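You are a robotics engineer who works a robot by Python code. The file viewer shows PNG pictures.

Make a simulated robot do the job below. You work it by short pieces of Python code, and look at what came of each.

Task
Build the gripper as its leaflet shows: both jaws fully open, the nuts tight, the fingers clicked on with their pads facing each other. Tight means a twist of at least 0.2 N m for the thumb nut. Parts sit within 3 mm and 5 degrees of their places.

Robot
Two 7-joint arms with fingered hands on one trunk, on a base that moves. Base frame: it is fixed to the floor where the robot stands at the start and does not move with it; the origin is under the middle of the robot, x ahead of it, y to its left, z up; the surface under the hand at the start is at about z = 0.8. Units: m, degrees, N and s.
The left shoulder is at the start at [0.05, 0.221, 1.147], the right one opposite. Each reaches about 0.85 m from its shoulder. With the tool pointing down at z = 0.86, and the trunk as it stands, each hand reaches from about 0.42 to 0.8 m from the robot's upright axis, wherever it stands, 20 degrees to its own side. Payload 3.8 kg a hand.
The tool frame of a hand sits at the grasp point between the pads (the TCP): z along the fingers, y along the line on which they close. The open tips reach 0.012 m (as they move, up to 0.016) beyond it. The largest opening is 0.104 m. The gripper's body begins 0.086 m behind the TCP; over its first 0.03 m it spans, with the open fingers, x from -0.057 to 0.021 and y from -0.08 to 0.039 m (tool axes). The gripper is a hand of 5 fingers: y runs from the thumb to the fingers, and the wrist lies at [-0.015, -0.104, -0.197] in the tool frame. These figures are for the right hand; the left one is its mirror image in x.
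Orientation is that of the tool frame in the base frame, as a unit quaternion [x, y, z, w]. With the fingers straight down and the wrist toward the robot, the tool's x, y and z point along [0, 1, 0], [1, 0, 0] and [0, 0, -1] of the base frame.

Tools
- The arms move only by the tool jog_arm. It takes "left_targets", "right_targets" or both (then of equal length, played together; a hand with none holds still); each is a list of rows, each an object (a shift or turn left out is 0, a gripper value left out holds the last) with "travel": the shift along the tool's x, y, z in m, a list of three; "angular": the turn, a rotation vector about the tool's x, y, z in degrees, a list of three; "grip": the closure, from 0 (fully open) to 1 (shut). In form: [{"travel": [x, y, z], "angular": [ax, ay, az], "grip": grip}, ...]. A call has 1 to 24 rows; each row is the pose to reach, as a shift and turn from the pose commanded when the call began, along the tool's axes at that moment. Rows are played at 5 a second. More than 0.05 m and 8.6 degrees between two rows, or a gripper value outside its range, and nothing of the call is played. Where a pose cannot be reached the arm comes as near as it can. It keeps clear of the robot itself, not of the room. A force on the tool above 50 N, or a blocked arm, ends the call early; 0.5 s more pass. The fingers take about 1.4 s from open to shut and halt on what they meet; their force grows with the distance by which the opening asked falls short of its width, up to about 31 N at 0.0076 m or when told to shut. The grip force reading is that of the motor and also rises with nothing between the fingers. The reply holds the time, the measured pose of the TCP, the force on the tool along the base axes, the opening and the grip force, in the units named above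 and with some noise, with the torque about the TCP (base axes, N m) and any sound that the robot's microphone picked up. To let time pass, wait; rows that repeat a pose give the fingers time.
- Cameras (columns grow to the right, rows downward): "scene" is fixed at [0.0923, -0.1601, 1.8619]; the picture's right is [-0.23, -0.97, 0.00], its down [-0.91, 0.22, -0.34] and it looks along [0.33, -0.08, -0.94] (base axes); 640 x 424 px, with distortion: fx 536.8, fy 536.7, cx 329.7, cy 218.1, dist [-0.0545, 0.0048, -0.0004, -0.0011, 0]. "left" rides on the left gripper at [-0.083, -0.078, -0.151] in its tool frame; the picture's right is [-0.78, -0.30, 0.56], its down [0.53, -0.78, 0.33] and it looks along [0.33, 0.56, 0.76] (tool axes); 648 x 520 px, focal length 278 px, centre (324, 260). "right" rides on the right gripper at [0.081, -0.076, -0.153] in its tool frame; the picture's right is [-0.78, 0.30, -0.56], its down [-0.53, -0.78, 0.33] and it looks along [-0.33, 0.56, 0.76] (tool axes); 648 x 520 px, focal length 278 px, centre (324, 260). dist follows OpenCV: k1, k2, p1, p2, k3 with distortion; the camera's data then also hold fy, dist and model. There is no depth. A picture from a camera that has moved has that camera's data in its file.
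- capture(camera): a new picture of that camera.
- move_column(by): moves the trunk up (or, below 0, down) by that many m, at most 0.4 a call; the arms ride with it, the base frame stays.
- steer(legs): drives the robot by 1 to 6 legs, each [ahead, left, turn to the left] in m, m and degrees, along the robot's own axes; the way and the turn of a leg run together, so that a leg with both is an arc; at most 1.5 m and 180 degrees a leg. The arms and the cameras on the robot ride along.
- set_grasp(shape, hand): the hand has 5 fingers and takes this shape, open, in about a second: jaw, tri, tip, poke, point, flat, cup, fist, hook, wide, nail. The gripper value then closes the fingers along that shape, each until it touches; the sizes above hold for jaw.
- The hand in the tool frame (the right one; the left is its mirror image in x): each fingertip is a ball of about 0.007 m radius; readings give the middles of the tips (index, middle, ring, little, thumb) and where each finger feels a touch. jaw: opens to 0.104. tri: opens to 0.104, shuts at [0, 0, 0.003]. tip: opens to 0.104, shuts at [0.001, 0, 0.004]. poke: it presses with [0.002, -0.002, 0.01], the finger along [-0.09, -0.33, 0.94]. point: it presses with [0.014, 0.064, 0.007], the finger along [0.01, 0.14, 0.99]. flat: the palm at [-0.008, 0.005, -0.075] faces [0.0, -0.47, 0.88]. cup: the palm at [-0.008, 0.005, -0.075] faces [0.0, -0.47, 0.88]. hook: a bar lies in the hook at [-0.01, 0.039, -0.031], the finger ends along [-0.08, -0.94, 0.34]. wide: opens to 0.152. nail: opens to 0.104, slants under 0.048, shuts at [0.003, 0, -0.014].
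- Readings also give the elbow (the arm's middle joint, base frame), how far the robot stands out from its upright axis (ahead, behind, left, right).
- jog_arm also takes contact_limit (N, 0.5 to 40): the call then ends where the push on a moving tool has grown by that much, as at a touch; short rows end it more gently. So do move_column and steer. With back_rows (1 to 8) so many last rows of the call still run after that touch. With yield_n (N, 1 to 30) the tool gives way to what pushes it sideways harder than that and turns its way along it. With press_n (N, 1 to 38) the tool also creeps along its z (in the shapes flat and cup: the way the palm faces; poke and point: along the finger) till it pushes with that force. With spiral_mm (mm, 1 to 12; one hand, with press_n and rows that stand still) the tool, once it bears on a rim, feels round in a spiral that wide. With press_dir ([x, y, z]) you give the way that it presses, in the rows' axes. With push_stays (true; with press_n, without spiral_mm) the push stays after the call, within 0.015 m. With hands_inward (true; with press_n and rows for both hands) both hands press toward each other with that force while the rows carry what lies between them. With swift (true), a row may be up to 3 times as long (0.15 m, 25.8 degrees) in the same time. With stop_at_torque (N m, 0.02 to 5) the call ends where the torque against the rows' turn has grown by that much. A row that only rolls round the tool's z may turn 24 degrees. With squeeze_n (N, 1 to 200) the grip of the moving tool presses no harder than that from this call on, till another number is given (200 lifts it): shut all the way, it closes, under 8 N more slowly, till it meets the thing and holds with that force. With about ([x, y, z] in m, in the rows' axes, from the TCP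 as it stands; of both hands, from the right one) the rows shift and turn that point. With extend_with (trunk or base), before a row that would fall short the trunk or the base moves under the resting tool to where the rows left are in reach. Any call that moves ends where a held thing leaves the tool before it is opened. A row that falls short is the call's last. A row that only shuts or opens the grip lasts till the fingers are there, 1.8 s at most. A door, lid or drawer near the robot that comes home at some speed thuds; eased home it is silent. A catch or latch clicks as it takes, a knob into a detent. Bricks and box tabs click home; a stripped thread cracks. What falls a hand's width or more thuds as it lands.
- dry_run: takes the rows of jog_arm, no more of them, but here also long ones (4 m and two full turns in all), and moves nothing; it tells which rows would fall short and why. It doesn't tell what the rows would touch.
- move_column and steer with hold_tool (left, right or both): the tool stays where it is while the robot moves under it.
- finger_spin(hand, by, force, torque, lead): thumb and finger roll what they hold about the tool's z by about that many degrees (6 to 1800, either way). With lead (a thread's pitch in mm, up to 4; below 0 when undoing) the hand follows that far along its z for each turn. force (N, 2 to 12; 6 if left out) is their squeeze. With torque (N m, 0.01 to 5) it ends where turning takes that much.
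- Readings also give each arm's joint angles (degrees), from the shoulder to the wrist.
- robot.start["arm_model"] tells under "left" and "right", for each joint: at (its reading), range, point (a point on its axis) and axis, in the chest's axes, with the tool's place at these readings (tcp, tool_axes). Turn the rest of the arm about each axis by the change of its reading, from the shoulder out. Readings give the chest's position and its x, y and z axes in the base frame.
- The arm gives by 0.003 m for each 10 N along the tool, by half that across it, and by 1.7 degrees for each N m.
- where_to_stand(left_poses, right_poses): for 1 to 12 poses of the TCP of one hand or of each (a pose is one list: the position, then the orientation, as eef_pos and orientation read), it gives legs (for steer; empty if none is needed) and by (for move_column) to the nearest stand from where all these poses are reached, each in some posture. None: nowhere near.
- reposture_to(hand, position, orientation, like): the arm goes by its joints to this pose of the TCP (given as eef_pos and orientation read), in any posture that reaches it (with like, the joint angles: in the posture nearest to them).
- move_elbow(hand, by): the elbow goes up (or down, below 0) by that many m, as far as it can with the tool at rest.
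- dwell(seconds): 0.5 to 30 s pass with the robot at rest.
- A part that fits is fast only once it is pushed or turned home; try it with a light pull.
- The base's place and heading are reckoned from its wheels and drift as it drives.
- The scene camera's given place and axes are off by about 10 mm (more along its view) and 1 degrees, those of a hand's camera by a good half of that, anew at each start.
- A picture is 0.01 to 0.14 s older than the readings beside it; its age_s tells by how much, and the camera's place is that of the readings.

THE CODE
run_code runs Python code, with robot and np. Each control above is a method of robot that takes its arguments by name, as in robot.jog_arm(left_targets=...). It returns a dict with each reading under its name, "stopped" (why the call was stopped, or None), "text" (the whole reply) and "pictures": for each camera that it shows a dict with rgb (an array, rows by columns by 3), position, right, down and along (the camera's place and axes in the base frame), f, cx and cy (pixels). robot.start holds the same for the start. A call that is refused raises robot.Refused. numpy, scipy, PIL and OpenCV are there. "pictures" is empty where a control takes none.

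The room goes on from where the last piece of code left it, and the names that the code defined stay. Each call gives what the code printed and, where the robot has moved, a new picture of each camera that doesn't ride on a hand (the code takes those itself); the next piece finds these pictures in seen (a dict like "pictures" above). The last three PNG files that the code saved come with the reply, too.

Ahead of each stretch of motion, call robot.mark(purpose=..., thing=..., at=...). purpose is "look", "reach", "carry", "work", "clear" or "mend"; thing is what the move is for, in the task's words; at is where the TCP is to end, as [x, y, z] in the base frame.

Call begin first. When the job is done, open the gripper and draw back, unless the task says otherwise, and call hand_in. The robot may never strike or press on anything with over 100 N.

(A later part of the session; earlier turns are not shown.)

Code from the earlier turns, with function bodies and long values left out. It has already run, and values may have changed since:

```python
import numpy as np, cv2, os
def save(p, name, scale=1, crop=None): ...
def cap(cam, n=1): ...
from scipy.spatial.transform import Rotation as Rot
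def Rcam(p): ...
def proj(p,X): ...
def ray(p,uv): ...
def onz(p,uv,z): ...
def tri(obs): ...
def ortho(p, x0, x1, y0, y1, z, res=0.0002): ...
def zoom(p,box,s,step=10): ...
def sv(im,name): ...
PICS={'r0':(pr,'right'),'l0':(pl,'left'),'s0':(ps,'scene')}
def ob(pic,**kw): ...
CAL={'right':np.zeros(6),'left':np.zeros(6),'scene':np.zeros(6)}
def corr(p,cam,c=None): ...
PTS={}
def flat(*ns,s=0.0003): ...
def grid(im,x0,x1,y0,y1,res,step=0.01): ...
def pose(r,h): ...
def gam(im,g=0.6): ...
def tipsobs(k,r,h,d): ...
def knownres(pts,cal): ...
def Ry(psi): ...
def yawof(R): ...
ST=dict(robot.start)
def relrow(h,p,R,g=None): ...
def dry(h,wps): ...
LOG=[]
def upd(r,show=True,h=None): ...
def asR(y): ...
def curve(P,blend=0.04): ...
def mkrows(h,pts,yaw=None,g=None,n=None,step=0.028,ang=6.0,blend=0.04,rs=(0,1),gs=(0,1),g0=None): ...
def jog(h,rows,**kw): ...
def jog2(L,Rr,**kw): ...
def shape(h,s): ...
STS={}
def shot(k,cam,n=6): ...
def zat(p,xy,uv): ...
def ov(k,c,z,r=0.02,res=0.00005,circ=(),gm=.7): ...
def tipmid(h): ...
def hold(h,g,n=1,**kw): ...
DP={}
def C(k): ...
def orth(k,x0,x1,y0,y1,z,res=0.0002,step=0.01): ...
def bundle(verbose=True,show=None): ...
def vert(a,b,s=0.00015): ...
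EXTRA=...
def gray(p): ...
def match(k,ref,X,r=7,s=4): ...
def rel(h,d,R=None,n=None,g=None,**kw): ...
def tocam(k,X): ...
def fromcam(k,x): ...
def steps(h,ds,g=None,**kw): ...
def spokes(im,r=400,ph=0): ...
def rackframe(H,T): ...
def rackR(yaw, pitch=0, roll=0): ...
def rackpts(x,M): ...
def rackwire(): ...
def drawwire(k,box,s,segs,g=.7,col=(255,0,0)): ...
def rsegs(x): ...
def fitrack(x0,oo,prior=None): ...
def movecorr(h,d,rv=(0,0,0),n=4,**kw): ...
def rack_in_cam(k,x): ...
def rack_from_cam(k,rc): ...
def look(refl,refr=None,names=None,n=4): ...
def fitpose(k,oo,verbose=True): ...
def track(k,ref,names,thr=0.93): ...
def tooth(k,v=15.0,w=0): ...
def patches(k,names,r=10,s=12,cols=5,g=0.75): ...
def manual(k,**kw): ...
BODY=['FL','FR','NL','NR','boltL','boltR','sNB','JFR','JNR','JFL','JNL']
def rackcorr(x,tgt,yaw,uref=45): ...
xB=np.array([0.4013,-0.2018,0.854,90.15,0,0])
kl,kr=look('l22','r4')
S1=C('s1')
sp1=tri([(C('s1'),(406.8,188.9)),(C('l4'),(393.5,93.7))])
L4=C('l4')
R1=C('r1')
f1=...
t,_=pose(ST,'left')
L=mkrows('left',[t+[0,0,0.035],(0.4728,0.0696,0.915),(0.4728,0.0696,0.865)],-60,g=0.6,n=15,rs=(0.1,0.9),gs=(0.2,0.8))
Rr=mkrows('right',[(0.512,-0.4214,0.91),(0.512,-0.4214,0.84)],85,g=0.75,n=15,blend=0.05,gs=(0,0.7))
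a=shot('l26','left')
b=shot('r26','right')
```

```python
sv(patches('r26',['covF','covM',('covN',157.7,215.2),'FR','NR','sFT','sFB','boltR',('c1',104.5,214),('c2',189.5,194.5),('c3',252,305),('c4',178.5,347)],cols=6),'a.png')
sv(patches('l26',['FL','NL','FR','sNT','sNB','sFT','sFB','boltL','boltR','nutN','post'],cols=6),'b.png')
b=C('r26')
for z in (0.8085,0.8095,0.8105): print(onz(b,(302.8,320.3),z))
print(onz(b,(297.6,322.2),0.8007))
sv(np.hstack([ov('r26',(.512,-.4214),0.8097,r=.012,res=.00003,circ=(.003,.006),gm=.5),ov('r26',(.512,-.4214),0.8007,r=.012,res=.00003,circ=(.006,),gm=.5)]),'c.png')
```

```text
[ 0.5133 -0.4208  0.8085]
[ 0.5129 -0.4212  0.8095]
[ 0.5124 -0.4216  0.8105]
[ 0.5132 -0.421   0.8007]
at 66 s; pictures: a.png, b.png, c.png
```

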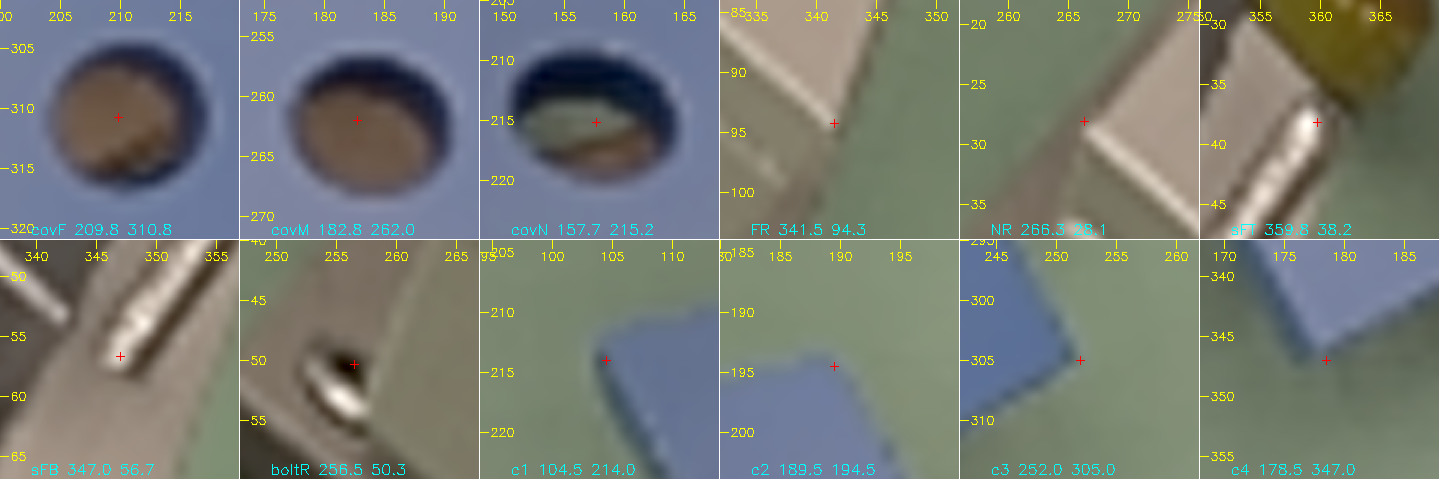

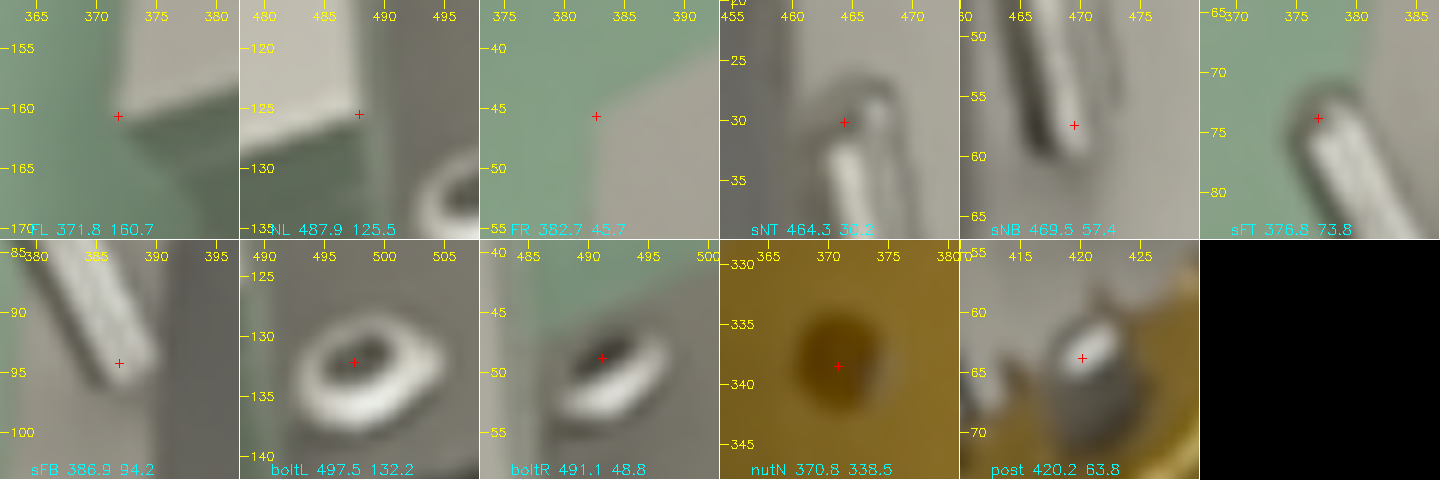

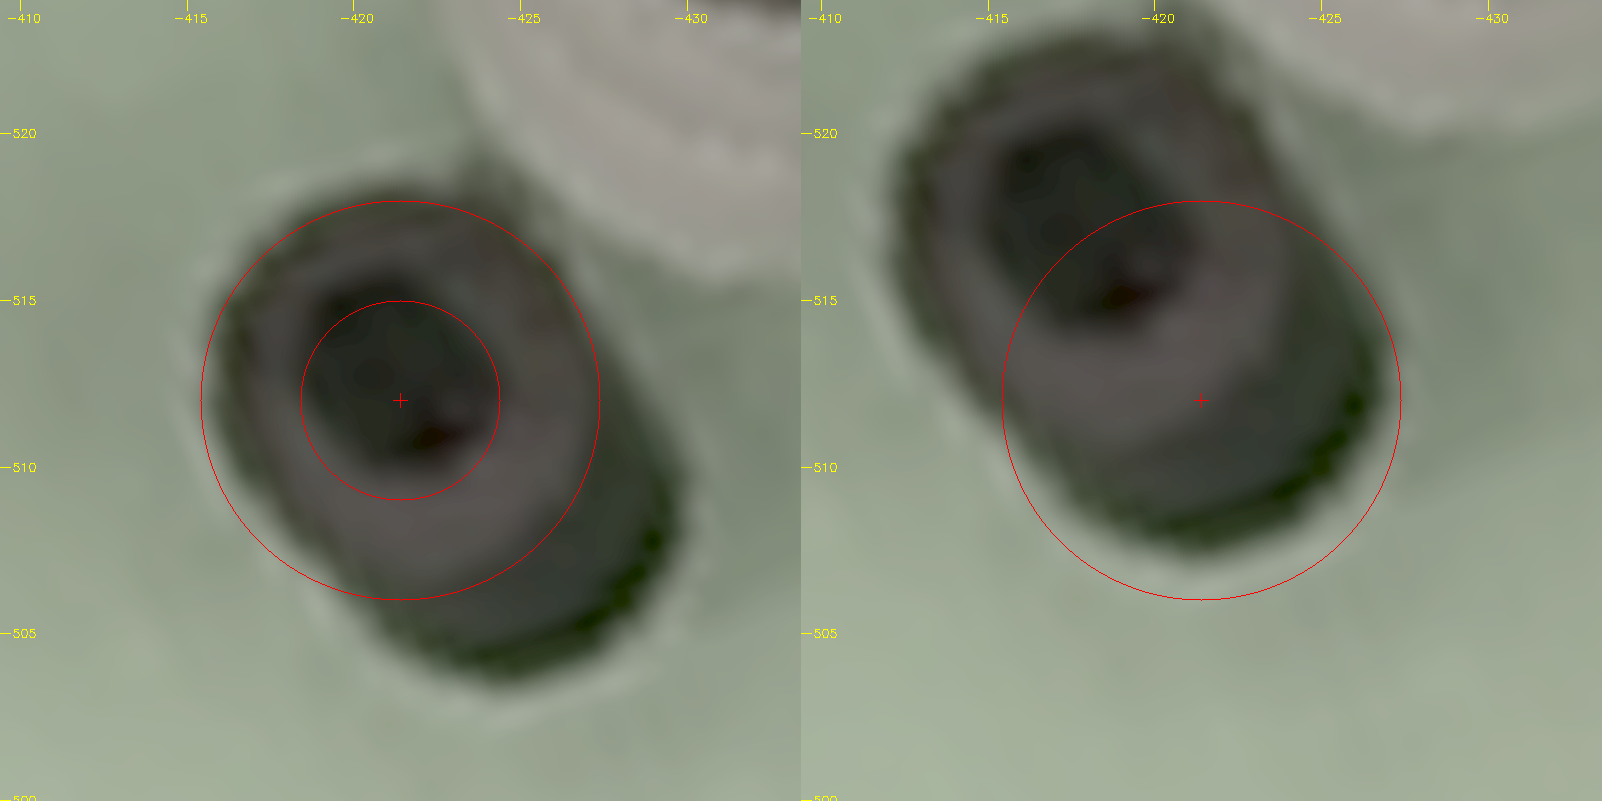

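```python
ob('r26',covF=(210.6,310.8),covM=(183.8,262.7),covN=(157.5,214.8),FR=(341.7,94.5),NR=(265.9,28.6),sFB=(347.6,56.9),boltR=(256,50.4),c1=(104.3,212.3),c2=(189.6,193.3),c3=(251.8,305.2),c4=(177.8,346.4))
ob('r1',covN=(201.2,425.5),c1=(174,449.6),c2=(210,394),c3=(278,436.2),c4=(252.3,492.6))
ob('l4',covN=(496,73.2),c1=(527.3,55),c2=(481,96.6),c3=(426.7,70.4),c4=(463,34.6))
ob('l26',FL=(371.8,161.2),NL=(487.8,125.7),FR=(382.4,45.3),sNT=(464.6,29.5),sFT=(377.2,73.9),sFB=(386.8,94.2),boltL=(497.8,131.7),boltR=(491,48.7),nutN=(371,338.3))
tipsobs('r26',STS['r26'],'right',{0:(330.2,286.6,1.2),4:(313.5,339.5,1.5)})
EXTRA.append(flat('covF','covN','c1','c2','c3','c4'))
OLD={k:v.copy() for k,v in PTS.items()}; OLDCAL={k:v.copy() for k,v in CAL.items()}
bundle()
print(knownres(PTS,CAL).reshape(-1,2).T)
b=C('r26'); t,R=pose(STS['r26'],'right'); f=np.array(STS['r26']['right_fingertips'])
ti=onz(b,(330.2,286.6),t[2]-f[0,2]); th=onz(b,(313.5,339.5),t[2]-f[4,2]); print(R.inv().apply(ti-t),R.inv().apply(th-t),f[[0,4]])
print(onz(b,(302.8,320.3),0.809),onz(b,(297.6,322.2),0.8007),t,DP['r26'])
```

```text
right [-0.4875  1.3294  2.0581] [-0.2092  0.1393  0.2244] sd [0.6 0.5 1. ] [0.09 0.1  0.08]
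left [-9.2556 -4.7666 10.0096] [ 0.3128 -0.2469 -0.0055] sd [0.5 0.5 0.9] [0.11 0.12 0.08]
scene [ 0.296  -1.6739 -2.4992] [ 1.0062 -0.5585  0.9108] sd [4.2 5.3 2.5] [0.28 0.22 0.1 ]
Ahead [0.63   0.1663 0.8138] [0.8 0.6 1.1]
Atail [0.5945 0.0912 0.814 ] [0.7 0.4 1.1]
Bhead [0.518  0.0387 0.8136] [0.6 0.4 1. ]
Bin [0.5235 0.0042 0.8138] [0.6 0.5 1. ]
Btail [0.6006 0.0512 0.8138] [0.7 0.4 1. ]
FL [ 0.4684 -0.0702  0.8466] [0.6 0.5 0.7]
FR [ 0.4688 -0.2075  0.8467] [0.5 0.4 0.8]
NL [ 0.3848 -0.0702  0.8465] [0.5 0.4 0.8]
NR [ 0.3847 -0.2079  0.8465] [0.5 0.4 0.7]
boltL [ 0.3808 -0.0932  0.8115] [0.5 0.5 0.8]
boltR [ 0.3808 -0.1849  0.8114] [0.5 0.4 0.8]
c1 [ 0.3749 -0.4155  0.8186] [0.6 0.6 0.8]
c2 [ 0.4038 -0.3778  0.8186] [0.6 0.5 0.8]
c3 [ 0.4697 -0.4296  0.8185] [0.6 0.6 0.8]
c4 [ 0.4404 -0.4671  0.8186] [0.6 0.6 0.8]
covF [ 0.448  -0.443   0.8186] [0.6 0.6 0.8]
covM [ 0.4221 -0.4227  0.8186] [0.6 0.6 0.8]
covN [ 0.3962 -0.4024  0.8186] [0.6 0.5 0.8]
g4 [ 0.4258 -0.1389  0.8975] [0.7 0.5 1. ]
gear [ 0.699  -0.001   0.8152] [1.1 0.5 1.5]
nutF [0.6818 0.1117 0.8136] [0.8 0.5 1. ]
nutN [0.4725 0.0698 0.8136] [0.6 0.4 1. ]
post [ 0.4266 -0.1389  0.8596] [0.5 0.4 0.9]
postB [ 0.4266 -0.1388  0.8415] [0.5 0.4 0.9]
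sFB [ 0.4597 -0.1387  0.8469] [0.5 0.4 0.8]
sFT [ 0.4596 -0.1387  0.8684] [0.5 0.4 0.8]
sNB [ 0.3937 -0.139   0.8469] [0.5 0.4 0.8]
sNT [ 0.3937 -0.139   0.8685] [0.5 0.4 0.8]
res l0 Bhead [ 0.6345 -1.2029]
cost 46.45179175390706
[[ 0.8468 -0.7643  0.7158  0.1226 -0.2229  0.5929  0.2129 -0.5222 -0.4259 -2.8256 -0.7257 -1.1529 -1.8288]
 [ 0.2704 -0.4348  1.1552 -0.5977  0.3899 -1.2801  0.1765 -1.2565 -0.1028  0.5476  1.2812  0.1759 -0.1999]]
[-0.0007  0.0203  0.0047] [-0.0009 -0.0203  0.0038] [[ 0.0002  0.0195  0.0047]
 [ 0.0008 -0.0209  0.0038]]
[ 0.5125 -0.4212  0.809 ] [ 0.5126 -0.4212  0.8007] [ 0.5113 -0.4197  0.8398] [-0.0001 -0.0001 -0.0003 -0.0002 -0.0001  0.0007]
at 66 s; pictures: none, as the robot has not moved
```

```python
steps('right',[(0.0004,-0.0014,-z) for z in (0.005,0.012,0.018,0.023,0.026,0.0275,0.029,0.030,0.031,0.032)],g=0.78,contact_limit=2)
b=shot('r27','right'); t,R=pose(ST,'right')
sv(gam(zoom(b,(280,260,370,370),9),.7),'a.png')
print(np.array(ST['right_fingertips'])[[0,4]])
```

```text
right t 68.1 [ 0.5114 -0.4235  0.8128] yaw 84.96 tilt [-0.11  0.12] F [0.6, -0.2, 1.1] T [0.02, -0.01, -0.01] w 0.022 gf 0.1
  stopped: stopped in row 9 (right hand): the force on the tool changed by as much as was asked; the commanded pose now lies on the row's line, as far along as the tool got {'right_touch': [[0.0033, 0.0197, 0.0128], None, None, None, None], "right joints allow a turn about the tool's z of": [180.0, -50.0], 'stopped in row 9 (right hand)': "the force on the tool changed by as much as was asked; the commanded pose now lies on the row's line, as far along as the tool got"}
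[[ 0.0001  0.0183  0.0035]
 [ 0.0004 -0.0193  0.0031]]
at 68 s; pictures: scene, a.png
```

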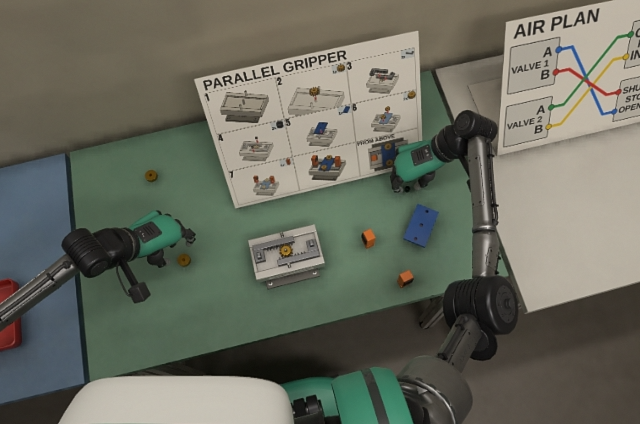

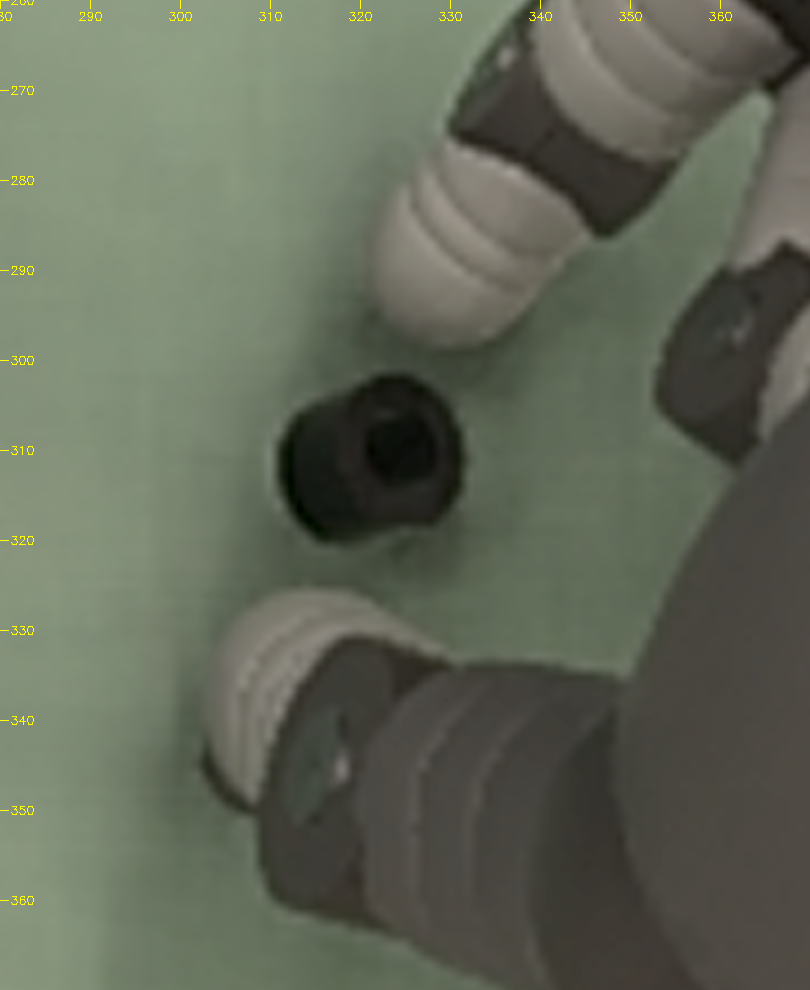

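```python
RP=['covF','covM','covN','c1','c2','c3','c4']
b=track('r27','r26',RP); t,R=pose(ST,'right')
X,e=tri([(C('r26'),(302.8,320.3)),(b,(324.5,309.7))]); print(X,e)
def tooltrue(k,h):
    # TCP pose implied by the fitted camera pose
    p0=corr(PICS[k][0],PICS[k][1]); p1=C(k); t,R=pose(STS[k],h)
    D=Rcam(p1)@Rcam(p0).T
    return p1['position']+D@(t-p0['position']), Rot.from_matrix(D)*R
tt,RR=tooltrue('r27','right'); print(tt,RR.inv().apply(onz(b,(324.5,309.7),0.809)-tt))
```

```text
r27 dp [ 0.9 -0.2 -0.5] [ 0.01 -0.02 -0.02] n 6 maxres 0.26
[ 0.5121 -0.4214  0.8098] [array([-0.1, -0.1]), array([0.1, 0.1])]
[ 0.5118 -0.4233  0.8137] [-0.0004  0.0023  0.0047]
at 68 s; pictures: none, as the robot has not moved
```

```python
jog('right',[{'travel':[0.0003,0.0012,0.0],'grip':0.80},{'travel':[0.0003,0.0021,0.0003],'grip':0.82}])
hold('right',1.0,squeeze_n=5)
print(np.array(ST['right_fingertips'])[[0,4]])
b=shot('r28','right'); track('r28','r26',RP)
sv(gam(zoom(b,(280,260,370,370),9),.6),'a.png')
```

```text
right t 68.9 [ 0.5119 -0.4213  0.8133] yaw 84.96 tilt [-0.11  0.12] F [-0.2, 0.5, 0.7] T [-0.02, 0.0, 0.01] w 0.0174 gf 0.2
  stopped: None {'right_touch': [[0.004, 0.0187, 0.0125], None, None, None, None], "right joints allow a turn about the tool's z of": [180.0, -50.0]}
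right t 70.3 [ 0.5119 -0.4214  0.8135] yaw 84.96 tilt [-0.11  0.12] F [0.8, -0.5, 0.5] T [0.03, -0.02, -0.02] w 0.0069 gf 3.3
  stopped: None {'left_mean force': [-0.07, 0.06, 0.17], 'right_mean force': [-0.12, 0.36, 1.21], 'right_touch': [[0.0007, 0.0071, 0.0056], None, None, None, [-0.0006, -0.0061, 0.0041]], "right joints allow a turn about the tool's z of": [180.0, -50.0]}
[[ 0.0015  0.0109  0.0039]
 [ 0.0001 -0.012   0.003 ]]
r28 dp [-0.9  0.4 -0.5] [ 0.01 -0.04 -0.05] n 7 maxres 0.10
at 70 s; pictures: scene, a.png
```

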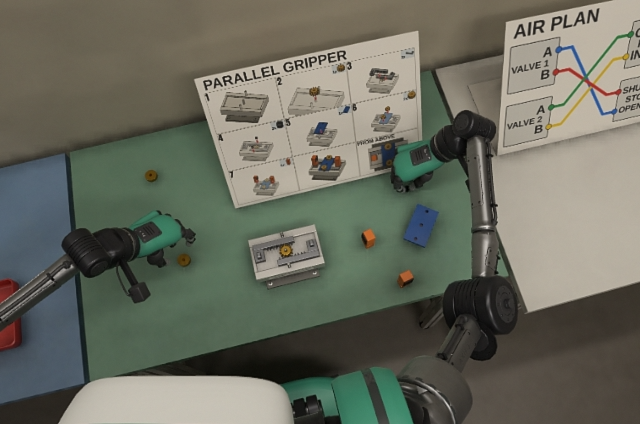

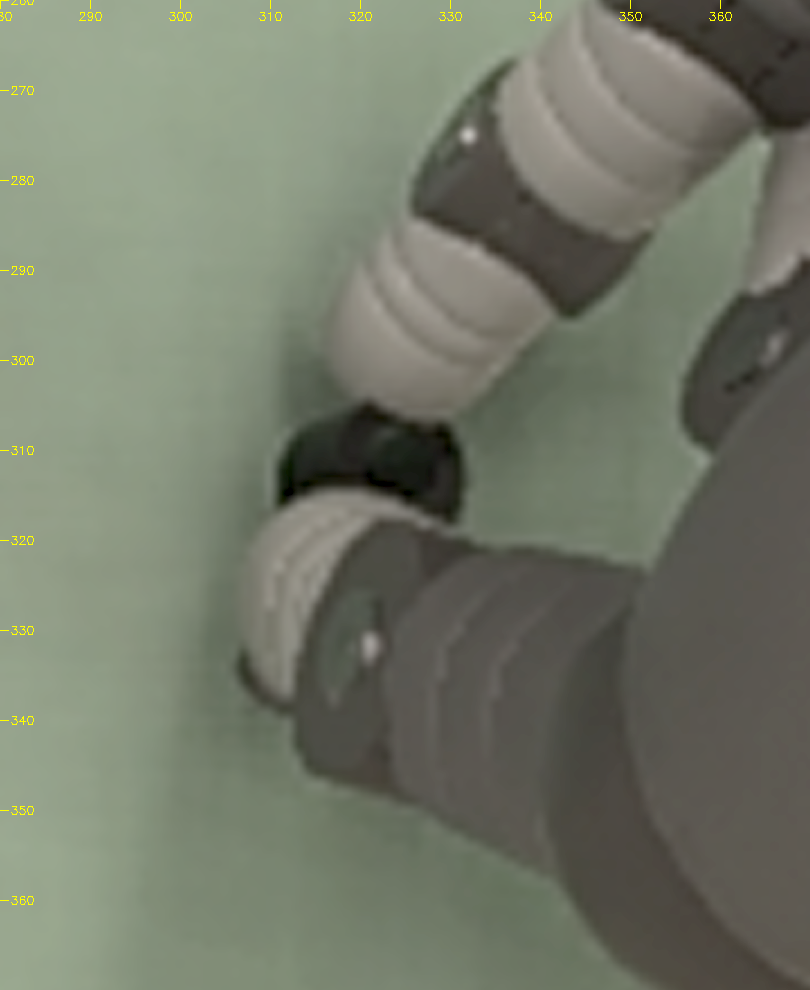

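```python
robot.mark(purpose='carry',thing='first spacer',at=[0.4596,-0.1387,0.865])
steps('right',[(0,0,z) for z in (0.003,0.009,0.017,0.027)])
print(np.array(ST['right_fingertips'])[[0,4]])
b=shot('r29','right'); track('r29','r26',RP)
sv(np.hstack([gam(zoom(C('r28'),(295,285,350,345),12),.5),gam(zoom(b,(295,285,350,345),12),.5)]),'a.png')
```

```text
right t 71.5 [ 0.5106 -0.4206  0.8398] yaw 84.96 tilt [-0.11  0.01] F [-0.2, 1.0, -0.6] T [0.01, 0.01, 0.01] w 0.005 gf 3.0
  stopped: None {'right_touch': [[0.0004, 0.006, 0.005], None, None, None, [-0.0008, -0.0056, 0.0048]], "right joints allow a turn about the tool's z of": [290.0, -80.0]}
[[ 0.0015  0.0109  0.0039]
 [ 0.0001 -0.0112  0.0035]]
r29 dp [ 0.4 -0.9 -0.4] [0.02 0.02 0.03] n 7 maxres 0.19
at 72 s; pictures: scene, a.png
```

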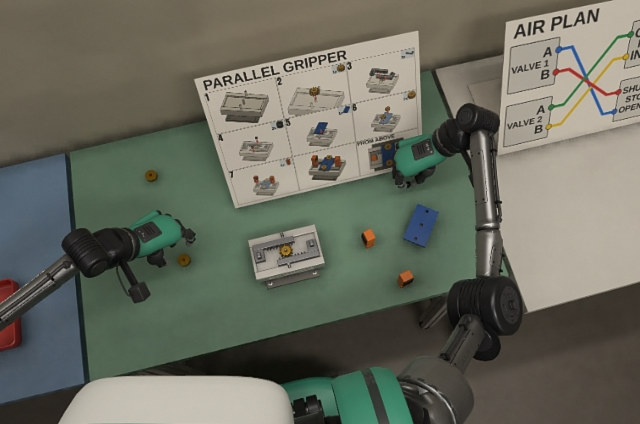

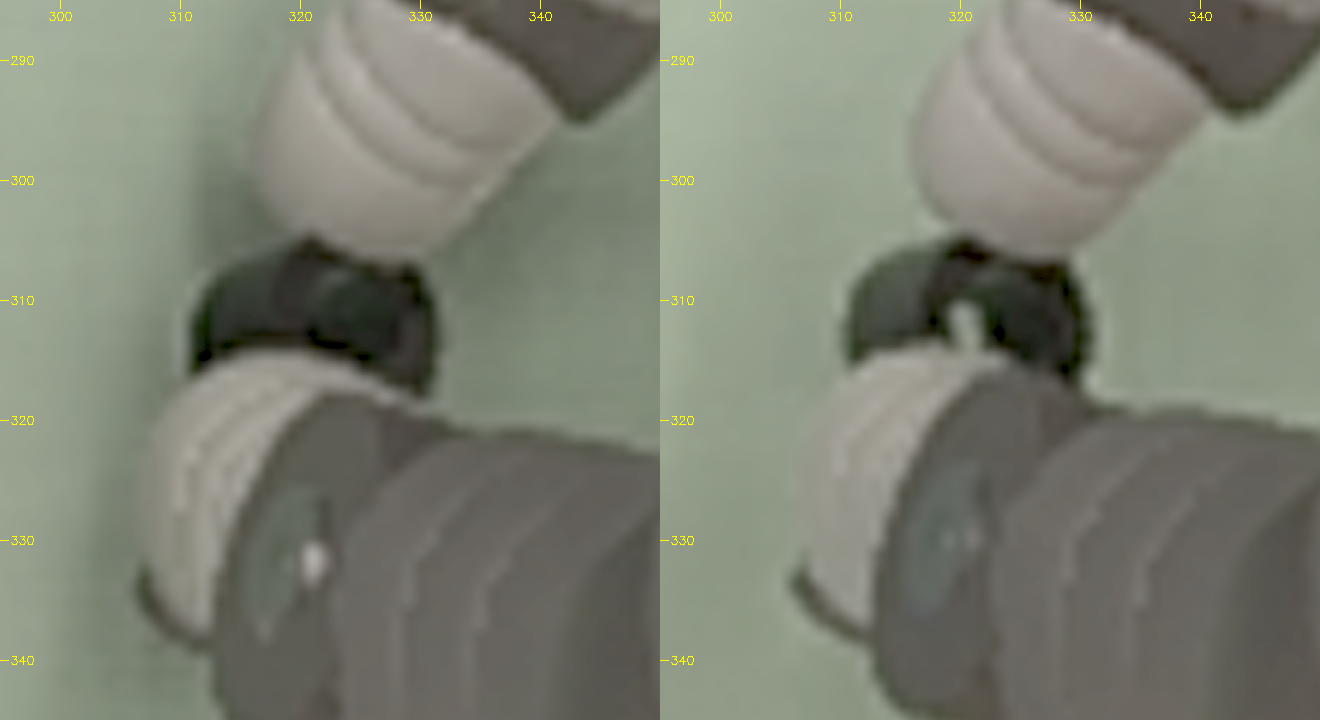

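```python
t,_=pose(ST,'right')
rows=mkrows('right',[t+[-0.003,0,0.065],(0.4592,-0.1387,0.912),(0.4592,-0.1387,0.888)],None,blend=0.04,step=0.024)
print(len(rows),robot.dry_run(right_targets=rows)['text'])
jog('right',rows)
b=shot('r30','right'); a=shot('l30','left'); track('l30','l26',BODY); track('r30','r1',BODY)
sv(gam(zoom(C('r30'),(180,190,400,410),5),.7),'a.png')
sv(gam(zoom(C('l30'),(335,20,415,110),10),.6),'b.png')
sv(patches('r30',['FL','FR','NL','NR','post','sNT','sNB','sFT','sFB','boltL','boltR'],cols=6),'c.png')
```

```text
16 every row is in reach
right fingertips at the last pose, as now bent (base frame): [[0.459, -0.128, 0.884], [0.467, -0.144, 0.941], [0.484, -0.147, 0.949], [0.495, -0.15, 0.954], [0.458, -0.15, 0.885]]
right t 73.5 [ 0.4921 -0.3358  0.9071] yaw 85.07 tilt [-0.12 -0.11] F [0.4, 0.2, 0.0] T [0.05, 0.04, 0.03] w 0.0002 gf 3.3
  stopped: stopped in row 8 (right hand): the held thing left the tool; the commanded pose is now the measured one {"right joints allow a turn about the tool's z of": [220.0, -110.0], 'heard': 'thud', 'stopped in row 8 (right hand)': 'the held thing left the tool; the commanded pose is now the measured one'}
l30 dp [ 0.2 -2.   1. ] [-0.07 -0.08 -0.04] n 9 maxres 0.24
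r30 dp [-0.6 -2.   0.4] [-0.   -0.03 -0.02] n 4 maxres 0.46
at 74 s; pictures: scene, a.png, b.png, c.png
```

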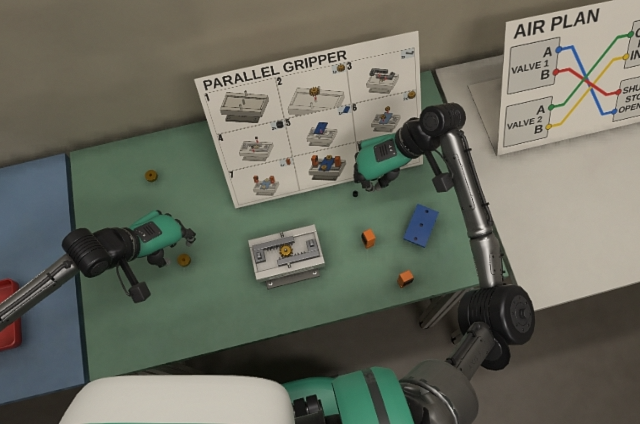

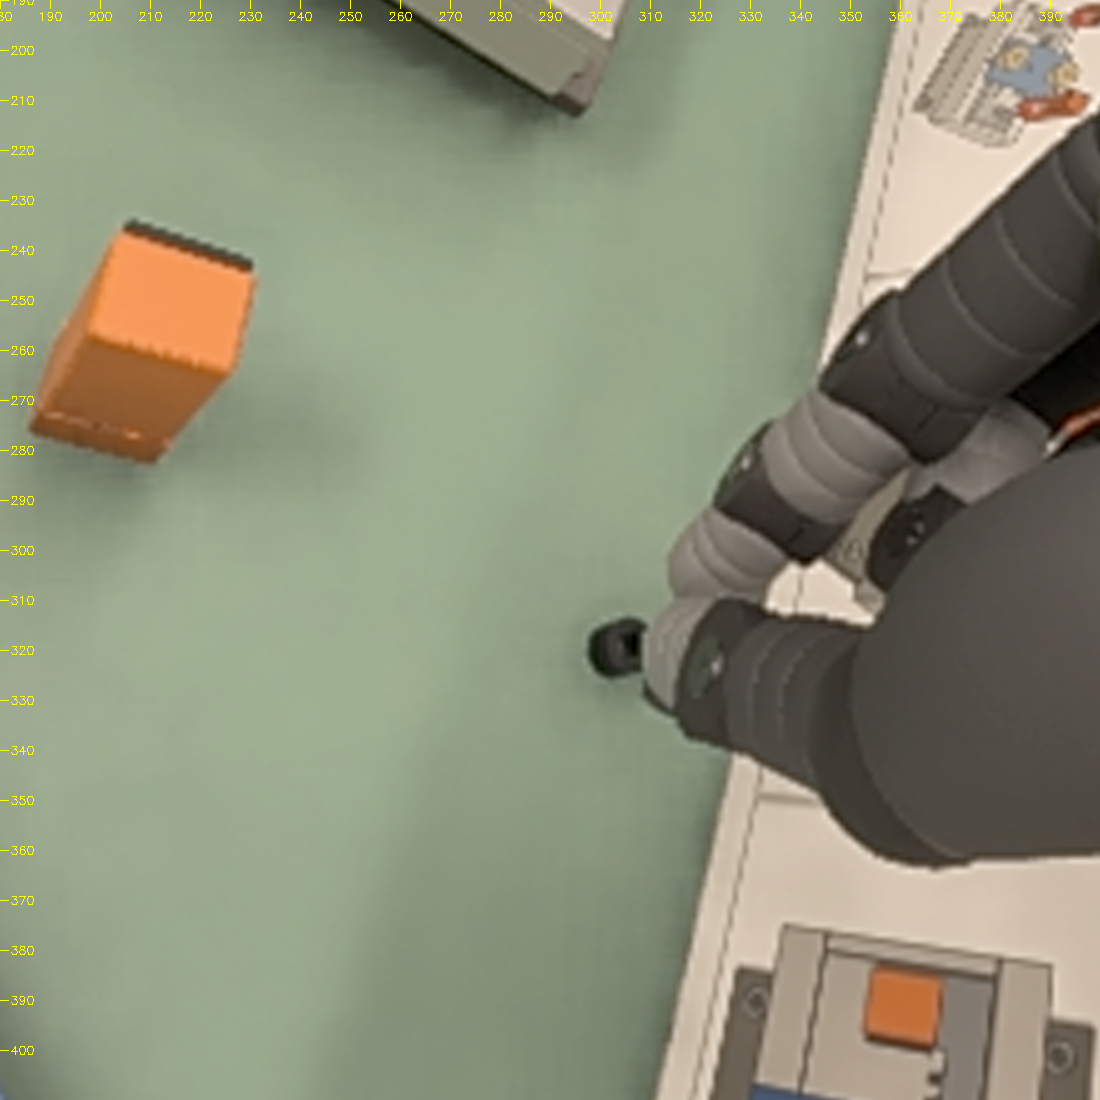

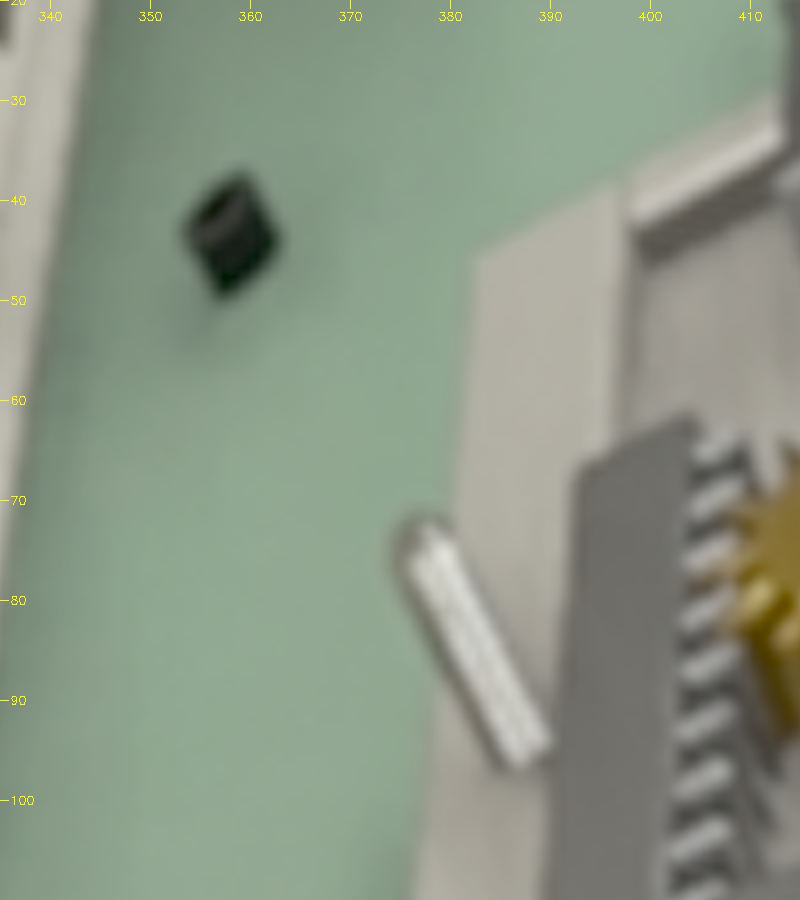

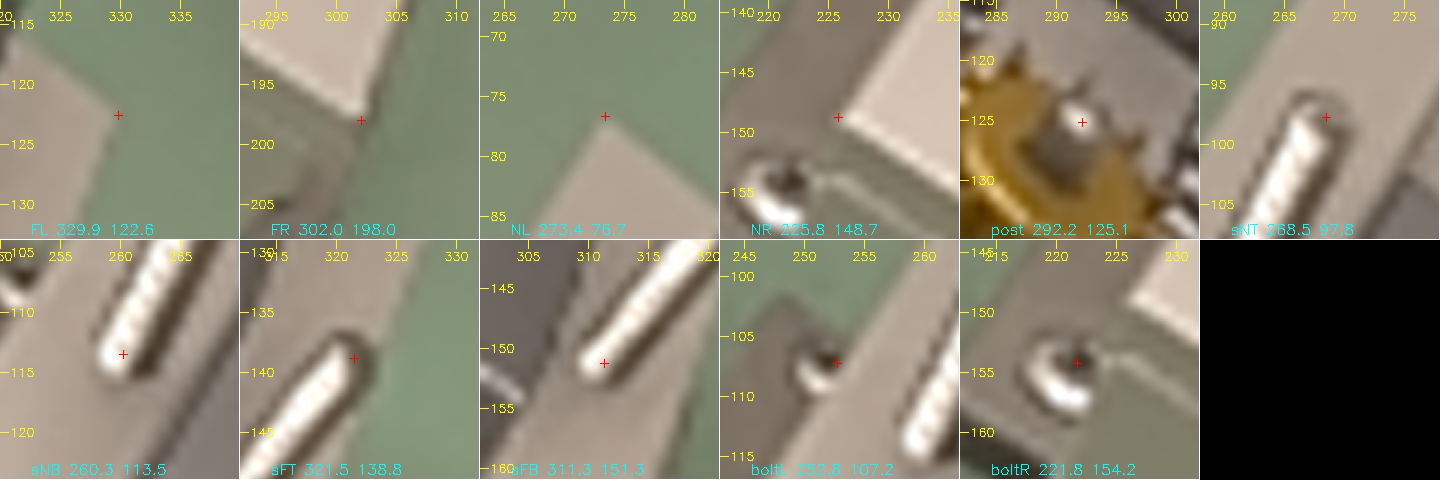

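```python
shot('s30','scene')
X,e=tri([(C('r30'),(306.2,318.7)),(C('l30'),(356.2,41.0))]); print(X,e)
print(onz(C('r30'),(302,320.2),0.801),onz(C('l30'),(356.2,41.0),0.8095))
sp=X.copy()
robot.mark(purpose='mend',thing='first spacer',at=[sp[0],sp[1],0.80])
shape('right','nail')
print(LOG[-1]['text'])
print(dry('right',[((sp[0],sp[1],0.85),85),((sp[0],sp[1],0.795),85)])['text'])
```

```text
[ 0.5292 -0.3101  0.8091] [array([0.3, 0.1]), array([ 0.3, -0. ])]
[ 0.5285 -0.3106  0.801 ] [ 0.5293 -0.3096  0.8095]
right t 74.5 [ 0.4922 -0.3356  0.9075] yaw 85.07 tilt [-0.12 -0.11] F [0.0, 0.4, 0.3] T [0.04, -0.02, 0.01] w 0.0943 gf 0.1
[[ 0.0002  0.0532  0.0046]
 [-0.0088 -0.0039 -0.0474]
 [-0.0254 -0.0071 -0.056 ]
 [-0.036  -0.0091 -0.0624]
 [ 0.     -0.0561  0.0019]]
time_s: 74.5
left_eef_pos: [0.4731, 0.0682, 0.8662]
left_orientation: [0.965, 0.261, 0.001, -0.001]
left_wrist_force: [0.0, -0.6, -0.7]
left_torque: [0.0, 0.01, 0.01]
left_width: 0.0407
left_grip_force: 0.0
left_shape: tip
left_fingertips: [[0.0004, 0.0271, 0.0034], [0.0088, -0.0038, -0.0471], [0.025, -0.0068, -0.0563], [0.0355, -0.0082, -0.0618], [-0.0002, -0.0285, 0.0036]]
left_joint angles: [83.9, 52.4, -87.9, 112.4, 77.8, -48.0, 0.8]
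left_elbow: [0.243, 0.4352, 1.1013]
right_eef_pos: [0.4922, -0.3356, 0.9075]
right_orientation: [0.043, 0.999, -0.001, -0.001]
right_wrist_force: [0.0, 0.4, 0.3]
right_torque: [0.04, -0.02, 0.01]
right_width: 0.0943
right_grip_force: 0.1
right_shape: nail
right_fingertips: [[0.0002, 0.0532, 0.0046], [-0.0088, -0.0039, -0.0474], [-0.0254, -0.0071, -0.056], [-0.036, -0.0091, -0.0624], [0.0, -0.0561, 0.0019]]
right_joint angles: [43.8, 51.2, -15.4, 83.7, 91.2, -100.1, -70.2]
right_elbow: [0.1835, -0.4449, 1.0117]
trunk travel left (down, up): [-0.226, 0.231]
robot x, y, heading: [-0.0011, -0.0017, -0.1]
stands out: [0.558, 0.316, 0.5, 0.512]
chest position: [0.0106, -0.0005, 1.1531]
chest axes: [[0.9901, 0.0, -0.1404], [0.0, 1.0, 0.0], [0.1404, 0.0, 0.9901]]
every row is in reach
right fingertips at the last pose, as now bent (base frame): [[0.535, -0.256, 0.791], [0.538, -0.316, 0.842], [0.554, -0.32, 0.851], [0.565, -0.323, 0.857], [0.525, -0.369, 0.793]]
at 75 s; pictures: scene
```

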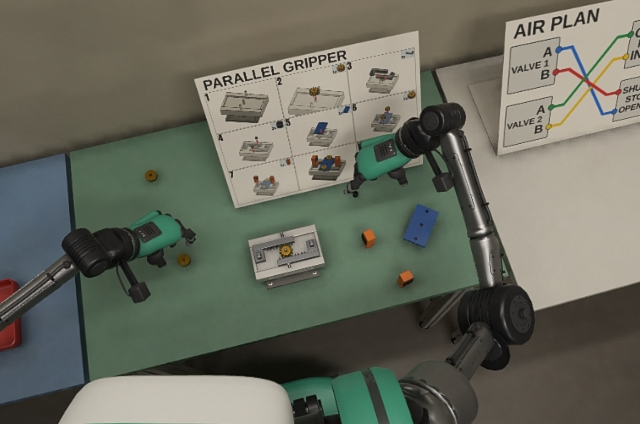

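```python
print(tri([(C('r0'),(160.5,238)),(C('r1'),(306.5,163)),(C('r26'),(391.5,105.5)),(C('l26'),(311.5,218))]))
print(tri([(C('r1'),(347,454)),(C('r26'),(337.5,412.5))]))
print(tri([(C('r0'),(293,7)),(C('r1'),(513,72.5))]))
# left hand seen by the right camera, with tool-frame guide lines
def guide(k,h,box,s):
    t,R=pose(STS[k],h); segs=[]
    for x in (0.05,):
        for z in (-0.02,-0.04,-0.06): segs.append((t+R.apply([x,-0.02,z]),t+R.apply([x,0.05,z])))
    return drawwire(k,box,s,segs,g=.55)
sv(np.hstack([guide('r18','left',(250,0,400,130),6)[:780],guide('r5','left',(200,60,330,190),6)[:780]]),'a.png')
```

```text
(array([ 0.5606, -0.0539,  0.8058]), [array([0.1, 0.4]), array([-0.4, -0.1]), array([0.2, 0.1]), array([-0.6,  0.2])])
(array([ 0.561 , -0.4727,  0.8068]), [array([-0.6,  0.1]), array([0.9, 0.2])])
(array([ 0.7098, -0.054 ,  1.066 ]), [array([ 0.7, -0.5]), array([-0.7,  0.1])])
at 75 s; pictures: a.png
```

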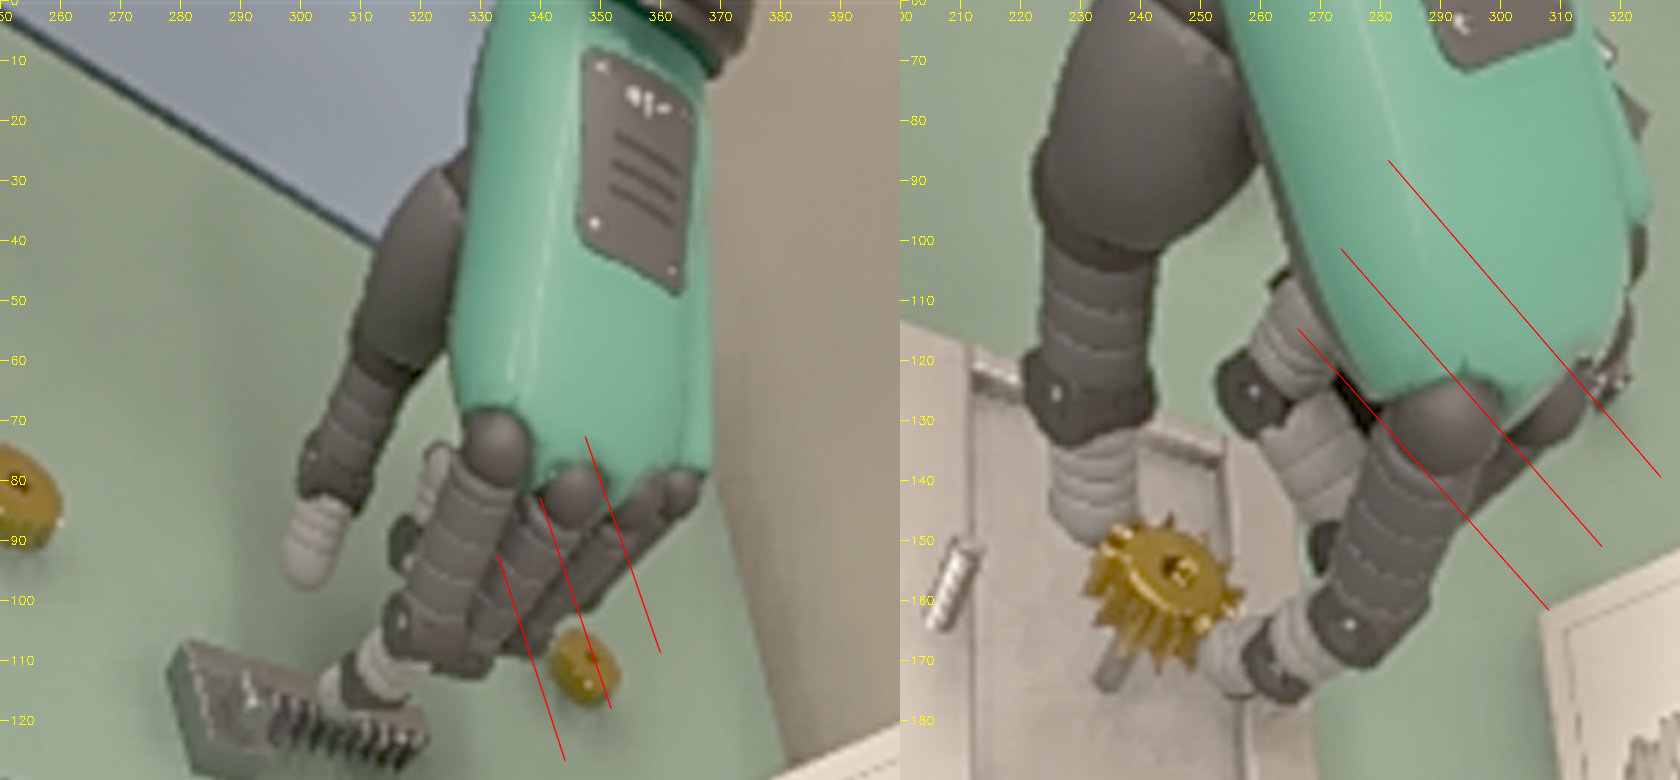

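```python
tg=np.array([0.5288,-0.3103,0.83])-Ry(110).apply([0.002,0,0])
rows=mkrows('right',[tg+[-0.005,0,0.035],tg],110,g=0.78,n=8,gs=(0,0.7),blend=0.03)
jog('right',rows)
print(np.array(ST['right_fingertips']))
b=shot('r31','right'); a=shot('l31','left'); track('l31','l26',BODY)
save(b,'a.png',2)
sv(gam(zoom(b,(270,250,390,380),8),.6),'b.png')
sv(gam(zoom(C('l31'),(300,0,400,70),12),.6),'c.png')
```

```text
right t 78.6 [ 0.5323 -0.3087  0.8289] yaw 109.92 tilt [-0.27  0.19] F [0.4, -0.2, -0.3] T [0.02, -0.01, 0.04] w 0.0259 gf 0.2
  stopped: None {"right joints allow a turn about the tool's z of": [310.0, -70.0]}
[[ 0.0015  0.0186 -0.0147]
 [-0.0088 -0.0039 -0.0474]
 [-0.0251 -0.0072 -0.0548]
 [-0.0365 -0.008  -0.0626]
 [ 0.002  -0.0216 -0.015 ]]
l31 dp [ 0.3 -1.1  0.6] [-0.04  0.    0.01] n 9 maxres 0.18
at 79 s; pictures: scene, a.png, b.png, c.png
```

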